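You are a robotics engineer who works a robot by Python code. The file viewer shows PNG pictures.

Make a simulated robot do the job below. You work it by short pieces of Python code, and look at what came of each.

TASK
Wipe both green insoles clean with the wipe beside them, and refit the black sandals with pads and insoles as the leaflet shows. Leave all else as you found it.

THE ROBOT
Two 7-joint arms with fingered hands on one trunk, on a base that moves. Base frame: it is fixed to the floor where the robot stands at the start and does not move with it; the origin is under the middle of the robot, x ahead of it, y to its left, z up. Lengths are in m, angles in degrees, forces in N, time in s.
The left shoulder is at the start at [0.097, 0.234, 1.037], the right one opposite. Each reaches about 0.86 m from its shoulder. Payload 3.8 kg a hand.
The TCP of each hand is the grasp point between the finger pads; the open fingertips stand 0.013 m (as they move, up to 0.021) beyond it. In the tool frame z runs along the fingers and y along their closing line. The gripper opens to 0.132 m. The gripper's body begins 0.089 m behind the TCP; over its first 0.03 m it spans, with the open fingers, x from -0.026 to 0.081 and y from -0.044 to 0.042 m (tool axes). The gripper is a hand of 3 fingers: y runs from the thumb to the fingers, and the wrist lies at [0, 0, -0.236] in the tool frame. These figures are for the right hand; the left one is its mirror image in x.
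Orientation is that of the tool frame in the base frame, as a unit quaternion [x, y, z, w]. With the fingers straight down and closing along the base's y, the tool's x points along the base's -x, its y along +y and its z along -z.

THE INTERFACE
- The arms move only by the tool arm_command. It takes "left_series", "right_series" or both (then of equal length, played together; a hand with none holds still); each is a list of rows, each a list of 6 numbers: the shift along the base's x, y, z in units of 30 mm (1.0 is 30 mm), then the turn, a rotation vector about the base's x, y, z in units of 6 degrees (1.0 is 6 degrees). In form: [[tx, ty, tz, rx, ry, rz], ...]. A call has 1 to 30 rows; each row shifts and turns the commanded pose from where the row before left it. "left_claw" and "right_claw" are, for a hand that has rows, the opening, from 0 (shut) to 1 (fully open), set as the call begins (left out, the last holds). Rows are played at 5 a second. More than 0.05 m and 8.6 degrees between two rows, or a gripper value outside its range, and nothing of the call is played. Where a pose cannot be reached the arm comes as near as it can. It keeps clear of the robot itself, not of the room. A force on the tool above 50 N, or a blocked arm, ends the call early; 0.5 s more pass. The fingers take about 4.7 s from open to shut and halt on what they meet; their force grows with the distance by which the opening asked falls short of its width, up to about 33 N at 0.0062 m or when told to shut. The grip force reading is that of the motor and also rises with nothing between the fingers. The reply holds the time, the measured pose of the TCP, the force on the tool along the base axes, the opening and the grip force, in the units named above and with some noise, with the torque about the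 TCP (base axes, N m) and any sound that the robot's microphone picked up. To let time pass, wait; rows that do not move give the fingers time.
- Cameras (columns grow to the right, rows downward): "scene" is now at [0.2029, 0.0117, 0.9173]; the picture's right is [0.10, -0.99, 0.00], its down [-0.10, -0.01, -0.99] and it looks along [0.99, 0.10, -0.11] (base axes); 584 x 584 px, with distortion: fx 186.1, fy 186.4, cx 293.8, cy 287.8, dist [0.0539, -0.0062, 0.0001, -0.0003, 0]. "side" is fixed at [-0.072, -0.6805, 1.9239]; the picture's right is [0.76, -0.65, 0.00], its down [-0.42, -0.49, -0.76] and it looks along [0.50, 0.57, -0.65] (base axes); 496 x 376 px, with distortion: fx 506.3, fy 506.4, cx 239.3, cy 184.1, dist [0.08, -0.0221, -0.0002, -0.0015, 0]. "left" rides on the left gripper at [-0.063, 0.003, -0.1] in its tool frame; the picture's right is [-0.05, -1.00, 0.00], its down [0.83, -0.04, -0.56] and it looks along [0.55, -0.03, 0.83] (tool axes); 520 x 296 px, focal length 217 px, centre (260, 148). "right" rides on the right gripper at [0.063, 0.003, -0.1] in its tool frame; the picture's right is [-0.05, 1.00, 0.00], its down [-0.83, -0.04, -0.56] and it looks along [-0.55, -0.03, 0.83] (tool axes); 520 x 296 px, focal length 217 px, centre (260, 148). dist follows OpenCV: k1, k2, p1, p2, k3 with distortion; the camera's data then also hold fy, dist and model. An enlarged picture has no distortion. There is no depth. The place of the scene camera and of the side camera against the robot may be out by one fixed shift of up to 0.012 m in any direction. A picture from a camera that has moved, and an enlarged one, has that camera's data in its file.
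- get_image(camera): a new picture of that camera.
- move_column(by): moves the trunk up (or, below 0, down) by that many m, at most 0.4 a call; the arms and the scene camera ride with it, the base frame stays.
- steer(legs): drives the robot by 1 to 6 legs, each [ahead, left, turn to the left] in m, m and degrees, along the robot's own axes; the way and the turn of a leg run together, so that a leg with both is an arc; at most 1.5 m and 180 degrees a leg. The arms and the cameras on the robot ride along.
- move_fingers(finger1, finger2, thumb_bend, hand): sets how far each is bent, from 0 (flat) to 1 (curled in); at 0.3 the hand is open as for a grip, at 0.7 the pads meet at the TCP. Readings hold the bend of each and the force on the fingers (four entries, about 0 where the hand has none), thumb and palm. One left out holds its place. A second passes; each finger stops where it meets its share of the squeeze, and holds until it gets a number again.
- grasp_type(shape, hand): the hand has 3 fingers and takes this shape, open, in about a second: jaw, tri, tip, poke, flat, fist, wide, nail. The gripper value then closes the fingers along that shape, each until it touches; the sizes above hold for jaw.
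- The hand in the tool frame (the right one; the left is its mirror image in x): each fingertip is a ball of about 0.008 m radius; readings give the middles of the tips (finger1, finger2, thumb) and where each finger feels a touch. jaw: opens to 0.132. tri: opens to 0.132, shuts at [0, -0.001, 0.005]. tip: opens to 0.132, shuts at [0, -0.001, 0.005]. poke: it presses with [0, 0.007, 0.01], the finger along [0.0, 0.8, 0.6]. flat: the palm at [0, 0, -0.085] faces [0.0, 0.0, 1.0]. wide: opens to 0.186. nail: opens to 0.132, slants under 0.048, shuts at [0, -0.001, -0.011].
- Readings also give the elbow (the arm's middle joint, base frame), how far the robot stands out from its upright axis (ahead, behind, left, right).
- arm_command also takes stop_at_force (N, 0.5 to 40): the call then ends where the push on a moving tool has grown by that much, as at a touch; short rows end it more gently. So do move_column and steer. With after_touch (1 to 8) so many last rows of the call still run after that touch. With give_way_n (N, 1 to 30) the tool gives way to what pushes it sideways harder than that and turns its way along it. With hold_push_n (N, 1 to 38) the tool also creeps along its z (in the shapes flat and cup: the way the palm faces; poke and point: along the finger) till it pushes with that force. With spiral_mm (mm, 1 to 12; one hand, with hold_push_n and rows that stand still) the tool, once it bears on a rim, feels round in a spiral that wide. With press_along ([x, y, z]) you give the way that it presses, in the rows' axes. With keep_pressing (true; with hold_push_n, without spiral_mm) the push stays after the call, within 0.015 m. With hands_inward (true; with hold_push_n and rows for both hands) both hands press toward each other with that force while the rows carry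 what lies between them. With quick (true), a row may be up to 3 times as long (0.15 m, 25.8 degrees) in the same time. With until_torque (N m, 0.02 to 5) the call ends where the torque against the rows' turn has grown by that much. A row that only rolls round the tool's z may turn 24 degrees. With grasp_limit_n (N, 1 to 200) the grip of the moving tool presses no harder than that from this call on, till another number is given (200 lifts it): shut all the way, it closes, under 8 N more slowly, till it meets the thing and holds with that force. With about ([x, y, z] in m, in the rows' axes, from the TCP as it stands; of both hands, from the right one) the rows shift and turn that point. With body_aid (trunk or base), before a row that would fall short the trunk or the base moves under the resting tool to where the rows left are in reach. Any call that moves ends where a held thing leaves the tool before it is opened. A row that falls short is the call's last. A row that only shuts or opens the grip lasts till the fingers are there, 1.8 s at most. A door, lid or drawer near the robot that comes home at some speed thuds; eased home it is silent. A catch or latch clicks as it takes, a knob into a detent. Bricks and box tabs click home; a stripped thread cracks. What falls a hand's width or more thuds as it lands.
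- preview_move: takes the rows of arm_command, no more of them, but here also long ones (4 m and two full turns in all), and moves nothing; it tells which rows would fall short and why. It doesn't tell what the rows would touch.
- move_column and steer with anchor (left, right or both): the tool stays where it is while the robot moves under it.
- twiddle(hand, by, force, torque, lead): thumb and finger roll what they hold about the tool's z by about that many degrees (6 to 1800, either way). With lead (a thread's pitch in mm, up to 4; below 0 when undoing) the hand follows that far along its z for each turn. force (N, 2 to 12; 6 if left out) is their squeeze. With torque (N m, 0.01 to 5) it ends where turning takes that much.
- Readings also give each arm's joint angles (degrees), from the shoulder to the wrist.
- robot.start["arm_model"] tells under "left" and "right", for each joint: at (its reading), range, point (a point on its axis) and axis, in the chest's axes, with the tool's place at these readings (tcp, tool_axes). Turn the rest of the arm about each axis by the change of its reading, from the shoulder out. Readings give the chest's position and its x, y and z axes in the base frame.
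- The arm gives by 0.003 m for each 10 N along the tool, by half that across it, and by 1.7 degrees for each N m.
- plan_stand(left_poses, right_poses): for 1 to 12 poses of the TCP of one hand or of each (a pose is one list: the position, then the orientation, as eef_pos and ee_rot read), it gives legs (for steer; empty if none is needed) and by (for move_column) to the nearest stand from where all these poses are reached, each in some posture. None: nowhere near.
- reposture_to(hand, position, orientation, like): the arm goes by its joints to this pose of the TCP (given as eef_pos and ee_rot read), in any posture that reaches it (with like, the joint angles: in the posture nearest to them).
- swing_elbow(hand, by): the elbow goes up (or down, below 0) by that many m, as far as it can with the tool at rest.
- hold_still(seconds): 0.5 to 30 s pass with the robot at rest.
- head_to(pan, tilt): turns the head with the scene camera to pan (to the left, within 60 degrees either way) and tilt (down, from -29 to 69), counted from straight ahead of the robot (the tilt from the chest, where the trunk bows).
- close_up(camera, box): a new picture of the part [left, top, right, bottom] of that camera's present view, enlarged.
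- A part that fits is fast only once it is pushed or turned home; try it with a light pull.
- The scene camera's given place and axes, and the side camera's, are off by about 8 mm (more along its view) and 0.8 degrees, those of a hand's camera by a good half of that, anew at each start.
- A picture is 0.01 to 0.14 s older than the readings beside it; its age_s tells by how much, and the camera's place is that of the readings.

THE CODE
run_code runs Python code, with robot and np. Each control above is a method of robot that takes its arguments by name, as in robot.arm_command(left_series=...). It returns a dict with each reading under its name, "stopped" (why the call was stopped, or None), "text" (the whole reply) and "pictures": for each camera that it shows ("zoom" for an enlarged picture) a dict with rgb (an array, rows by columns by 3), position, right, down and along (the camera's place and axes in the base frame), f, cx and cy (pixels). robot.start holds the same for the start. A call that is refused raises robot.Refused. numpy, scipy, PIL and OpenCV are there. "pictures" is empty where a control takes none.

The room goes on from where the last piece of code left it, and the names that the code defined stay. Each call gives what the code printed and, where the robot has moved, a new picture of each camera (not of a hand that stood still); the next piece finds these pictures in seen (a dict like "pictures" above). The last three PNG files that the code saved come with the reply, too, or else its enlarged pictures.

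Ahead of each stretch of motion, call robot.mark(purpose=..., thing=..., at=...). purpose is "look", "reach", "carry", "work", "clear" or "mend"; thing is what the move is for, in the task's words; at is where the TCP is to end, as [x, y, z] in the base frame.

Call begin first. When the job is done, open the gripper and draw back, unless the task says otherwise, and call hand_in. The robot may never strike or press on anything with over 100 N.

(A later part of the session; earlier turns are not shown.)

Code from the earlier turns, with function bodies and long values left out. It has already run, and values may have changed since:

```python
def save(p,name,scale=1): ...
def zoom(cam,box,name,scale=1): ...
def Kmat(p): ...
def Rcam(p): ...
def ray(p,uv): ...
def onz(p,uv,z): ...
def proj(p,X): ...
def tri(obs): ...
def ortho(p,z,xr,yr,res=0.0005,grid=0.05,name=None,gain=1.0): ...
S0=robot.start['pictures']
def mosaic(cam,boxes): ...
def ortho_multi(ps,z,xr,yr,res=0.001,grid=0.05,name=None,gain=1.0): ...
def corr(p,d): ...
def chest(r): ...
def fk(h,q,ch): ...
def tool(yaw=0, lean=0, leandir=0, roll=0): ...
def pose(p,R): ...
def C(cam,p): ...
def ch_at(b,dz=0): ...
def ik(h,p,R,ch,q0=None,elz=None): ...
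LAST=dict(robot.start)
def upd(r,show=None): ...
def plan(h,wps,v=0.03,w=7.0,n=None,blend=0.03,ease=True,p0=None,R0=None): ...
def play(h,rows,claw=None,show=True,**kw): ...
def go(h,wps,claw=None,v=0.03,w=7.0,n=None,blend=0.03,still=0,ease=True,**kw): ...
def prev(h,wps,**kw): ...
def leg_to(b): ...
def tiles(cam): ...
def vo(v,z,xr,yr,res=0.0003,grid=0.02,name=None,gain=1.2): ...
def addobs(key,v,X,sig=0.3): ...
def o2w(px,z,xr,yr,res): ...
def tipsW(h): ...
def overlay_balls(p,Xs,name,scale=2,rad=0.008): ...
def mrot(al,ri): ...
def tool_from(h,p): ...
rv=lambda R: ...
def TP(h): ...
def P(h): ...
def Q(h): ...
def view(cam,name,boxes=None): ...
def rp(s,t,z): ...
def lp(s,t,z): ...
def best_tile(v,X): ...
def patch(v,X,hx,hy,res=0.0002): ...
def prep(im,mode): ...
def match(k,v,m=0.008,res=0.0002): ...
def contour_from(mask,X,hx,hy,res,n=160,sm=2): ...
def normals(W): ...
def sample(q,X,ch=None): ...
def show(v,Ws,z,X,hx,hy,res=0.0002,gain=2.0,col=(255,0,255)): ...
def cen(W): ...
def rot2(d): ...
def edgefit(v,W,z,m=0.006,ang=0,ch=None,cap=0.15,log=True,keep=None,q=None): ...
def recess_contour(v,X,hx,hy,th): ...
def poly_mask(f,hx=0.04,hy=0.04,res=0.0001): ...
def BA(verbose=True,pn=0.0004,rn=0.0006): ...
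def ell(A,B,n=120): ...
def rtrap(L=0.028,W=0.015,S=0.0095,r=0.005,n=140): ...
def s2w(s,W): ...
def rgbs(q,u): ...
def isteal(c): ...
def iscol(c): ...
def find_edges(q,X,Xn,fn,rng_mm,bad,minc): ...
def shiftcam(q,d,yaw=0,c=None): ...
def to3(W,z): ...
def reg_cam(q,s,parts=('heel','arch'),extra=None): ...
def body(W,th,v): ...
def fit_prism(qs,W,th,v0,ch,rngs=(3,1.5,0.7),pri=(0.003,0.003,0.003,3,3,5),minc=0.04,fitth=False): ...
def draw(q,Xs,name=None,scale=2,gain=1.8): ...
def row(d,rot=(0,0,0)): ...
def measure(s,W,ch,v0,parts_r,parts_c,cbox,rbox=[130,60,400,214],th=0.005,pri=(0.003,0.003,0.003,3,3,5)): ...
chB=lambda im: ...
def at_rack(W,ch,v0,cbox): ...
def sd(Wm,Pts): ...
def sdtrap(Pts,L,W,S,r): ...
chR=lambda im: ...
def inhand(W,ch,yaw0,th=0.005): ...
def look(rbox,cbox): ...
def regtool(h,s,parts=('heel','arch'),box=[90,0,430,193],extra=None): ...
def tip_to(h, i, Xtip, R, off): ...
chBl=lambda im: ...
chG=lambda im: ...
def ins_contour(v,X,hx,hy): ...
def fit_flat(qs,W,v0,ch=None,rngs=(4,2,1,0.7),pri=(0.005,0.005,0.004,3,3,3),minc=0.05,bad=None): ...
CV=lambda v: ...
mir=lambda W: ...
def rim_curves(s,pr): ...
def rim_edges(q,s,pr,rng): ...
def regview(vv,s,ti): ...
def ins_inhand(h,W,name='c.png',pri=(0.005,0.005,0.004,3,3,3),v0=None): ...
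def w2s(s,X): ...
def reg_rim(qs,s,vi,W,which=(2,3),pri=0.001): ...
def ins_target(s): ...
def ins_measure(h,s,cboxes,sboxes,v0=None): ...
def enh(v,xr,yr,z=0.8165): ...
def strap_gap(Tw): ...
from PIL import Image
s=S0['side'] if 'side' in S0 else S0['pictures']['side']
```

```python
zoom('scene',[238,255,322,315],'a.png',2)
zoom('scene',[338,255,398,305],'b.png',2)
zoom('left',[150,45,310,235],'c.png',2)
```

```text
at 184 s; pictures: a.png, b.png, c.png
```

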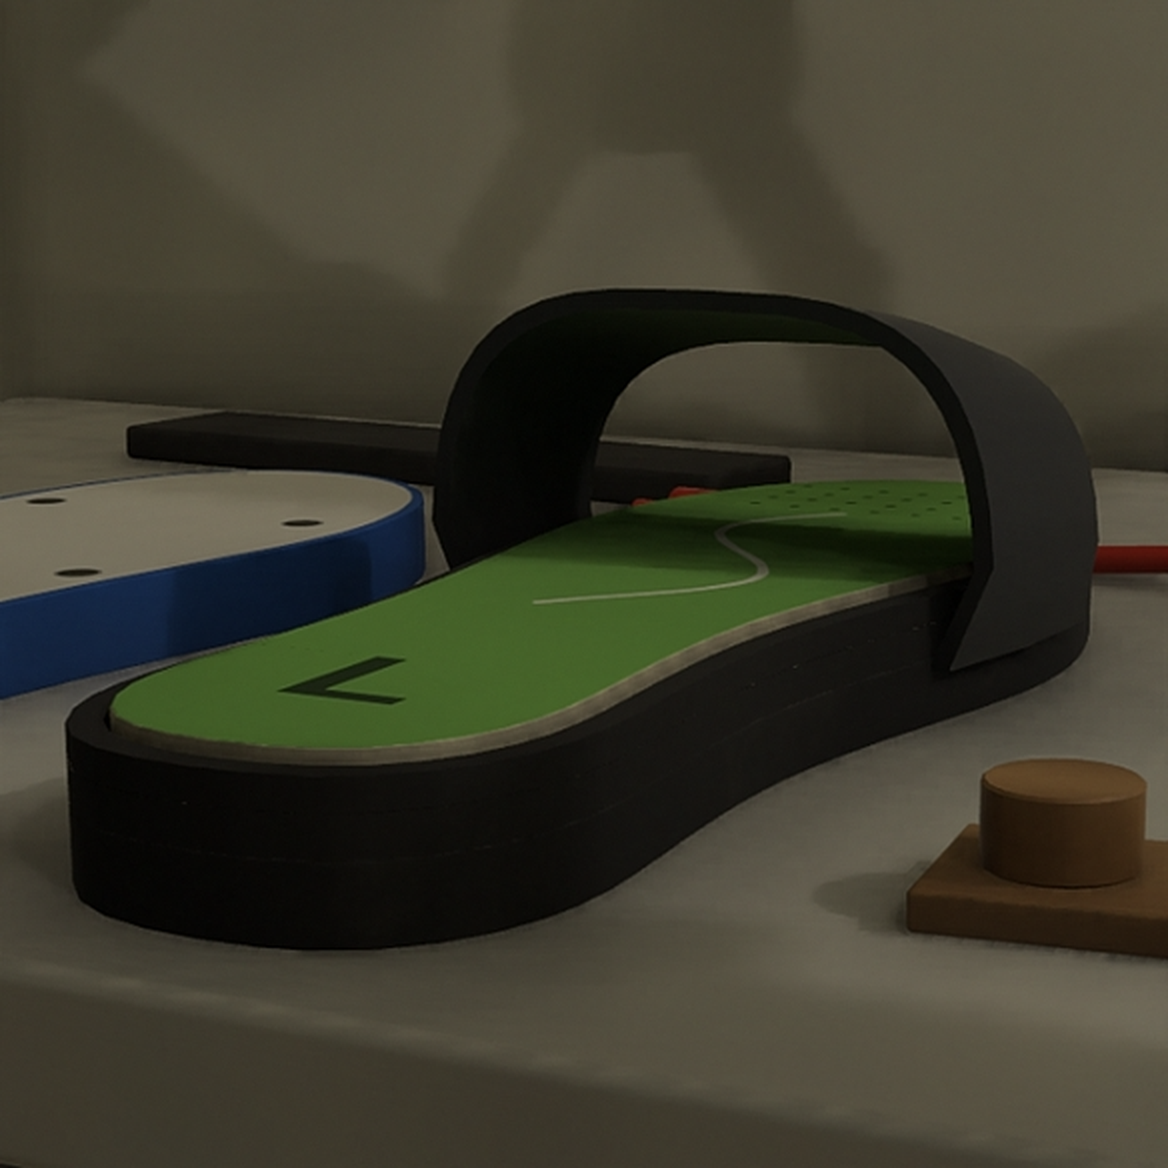

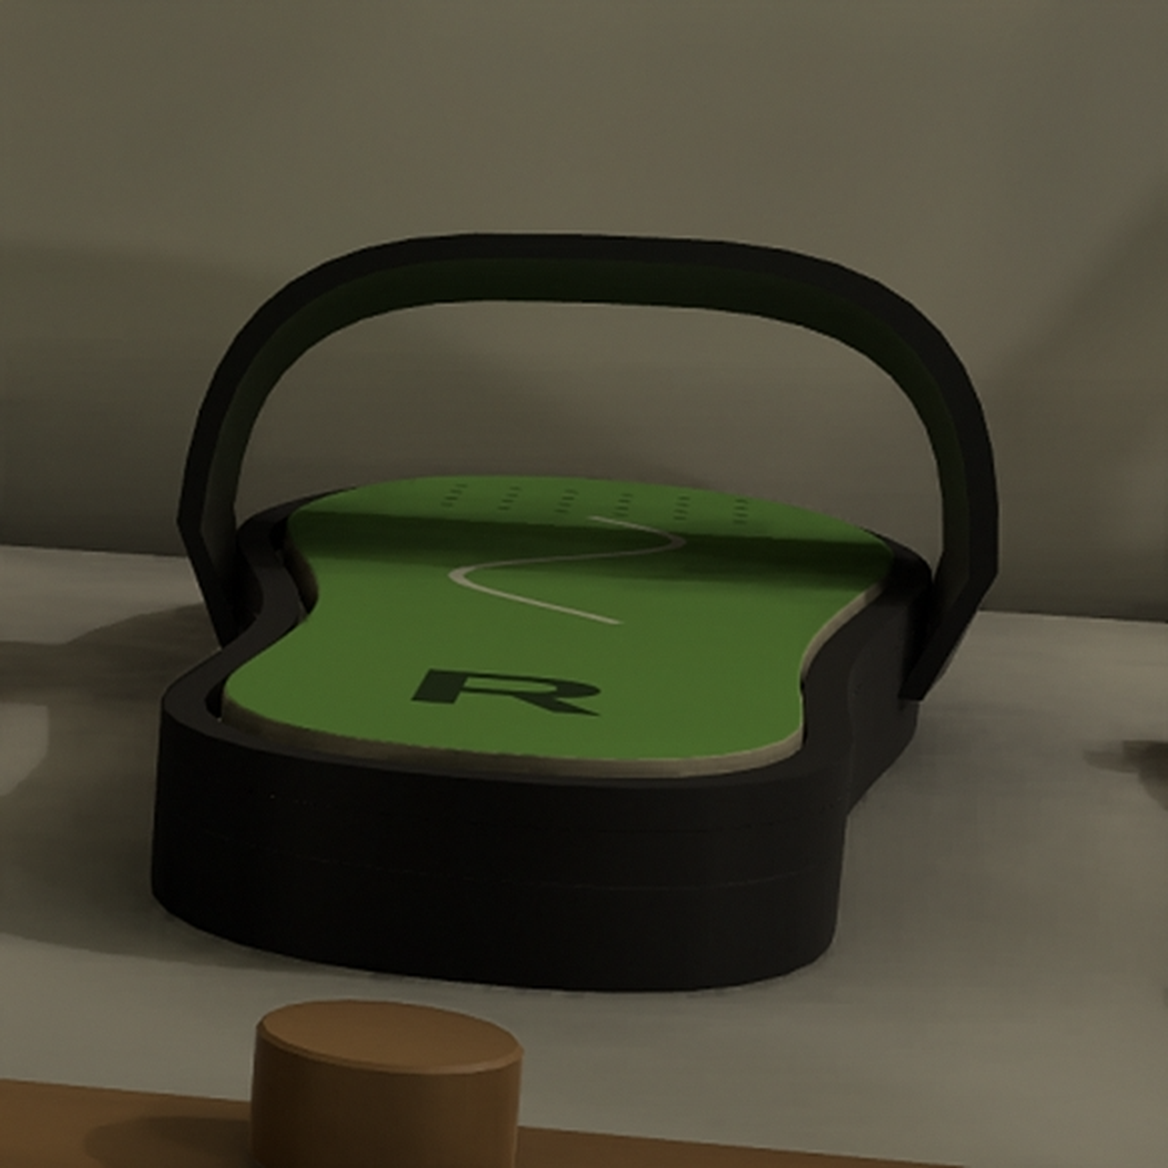

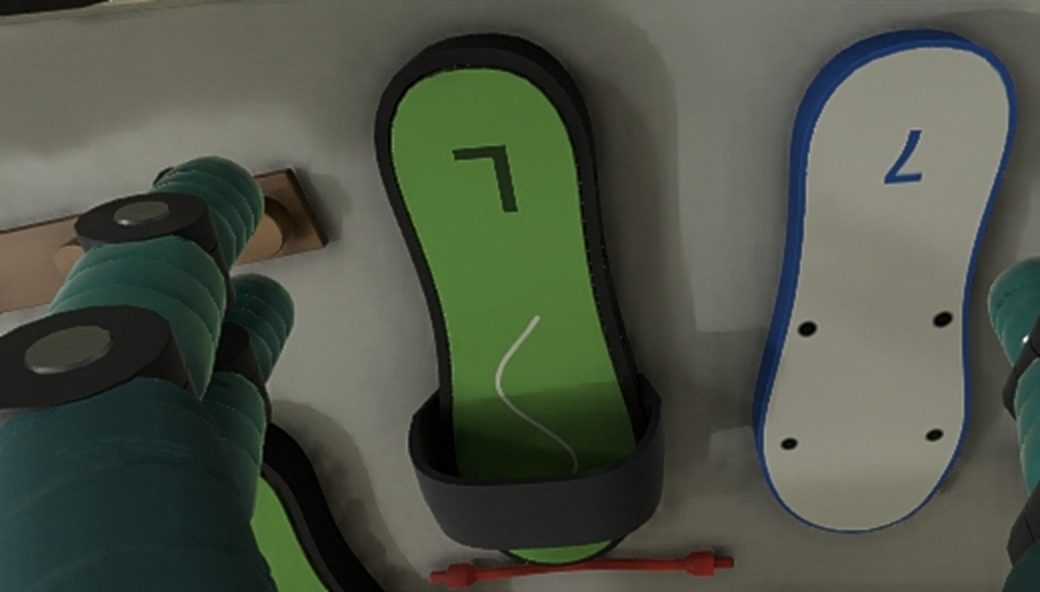

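Request:
hand_in()

```text
Handed in.
```

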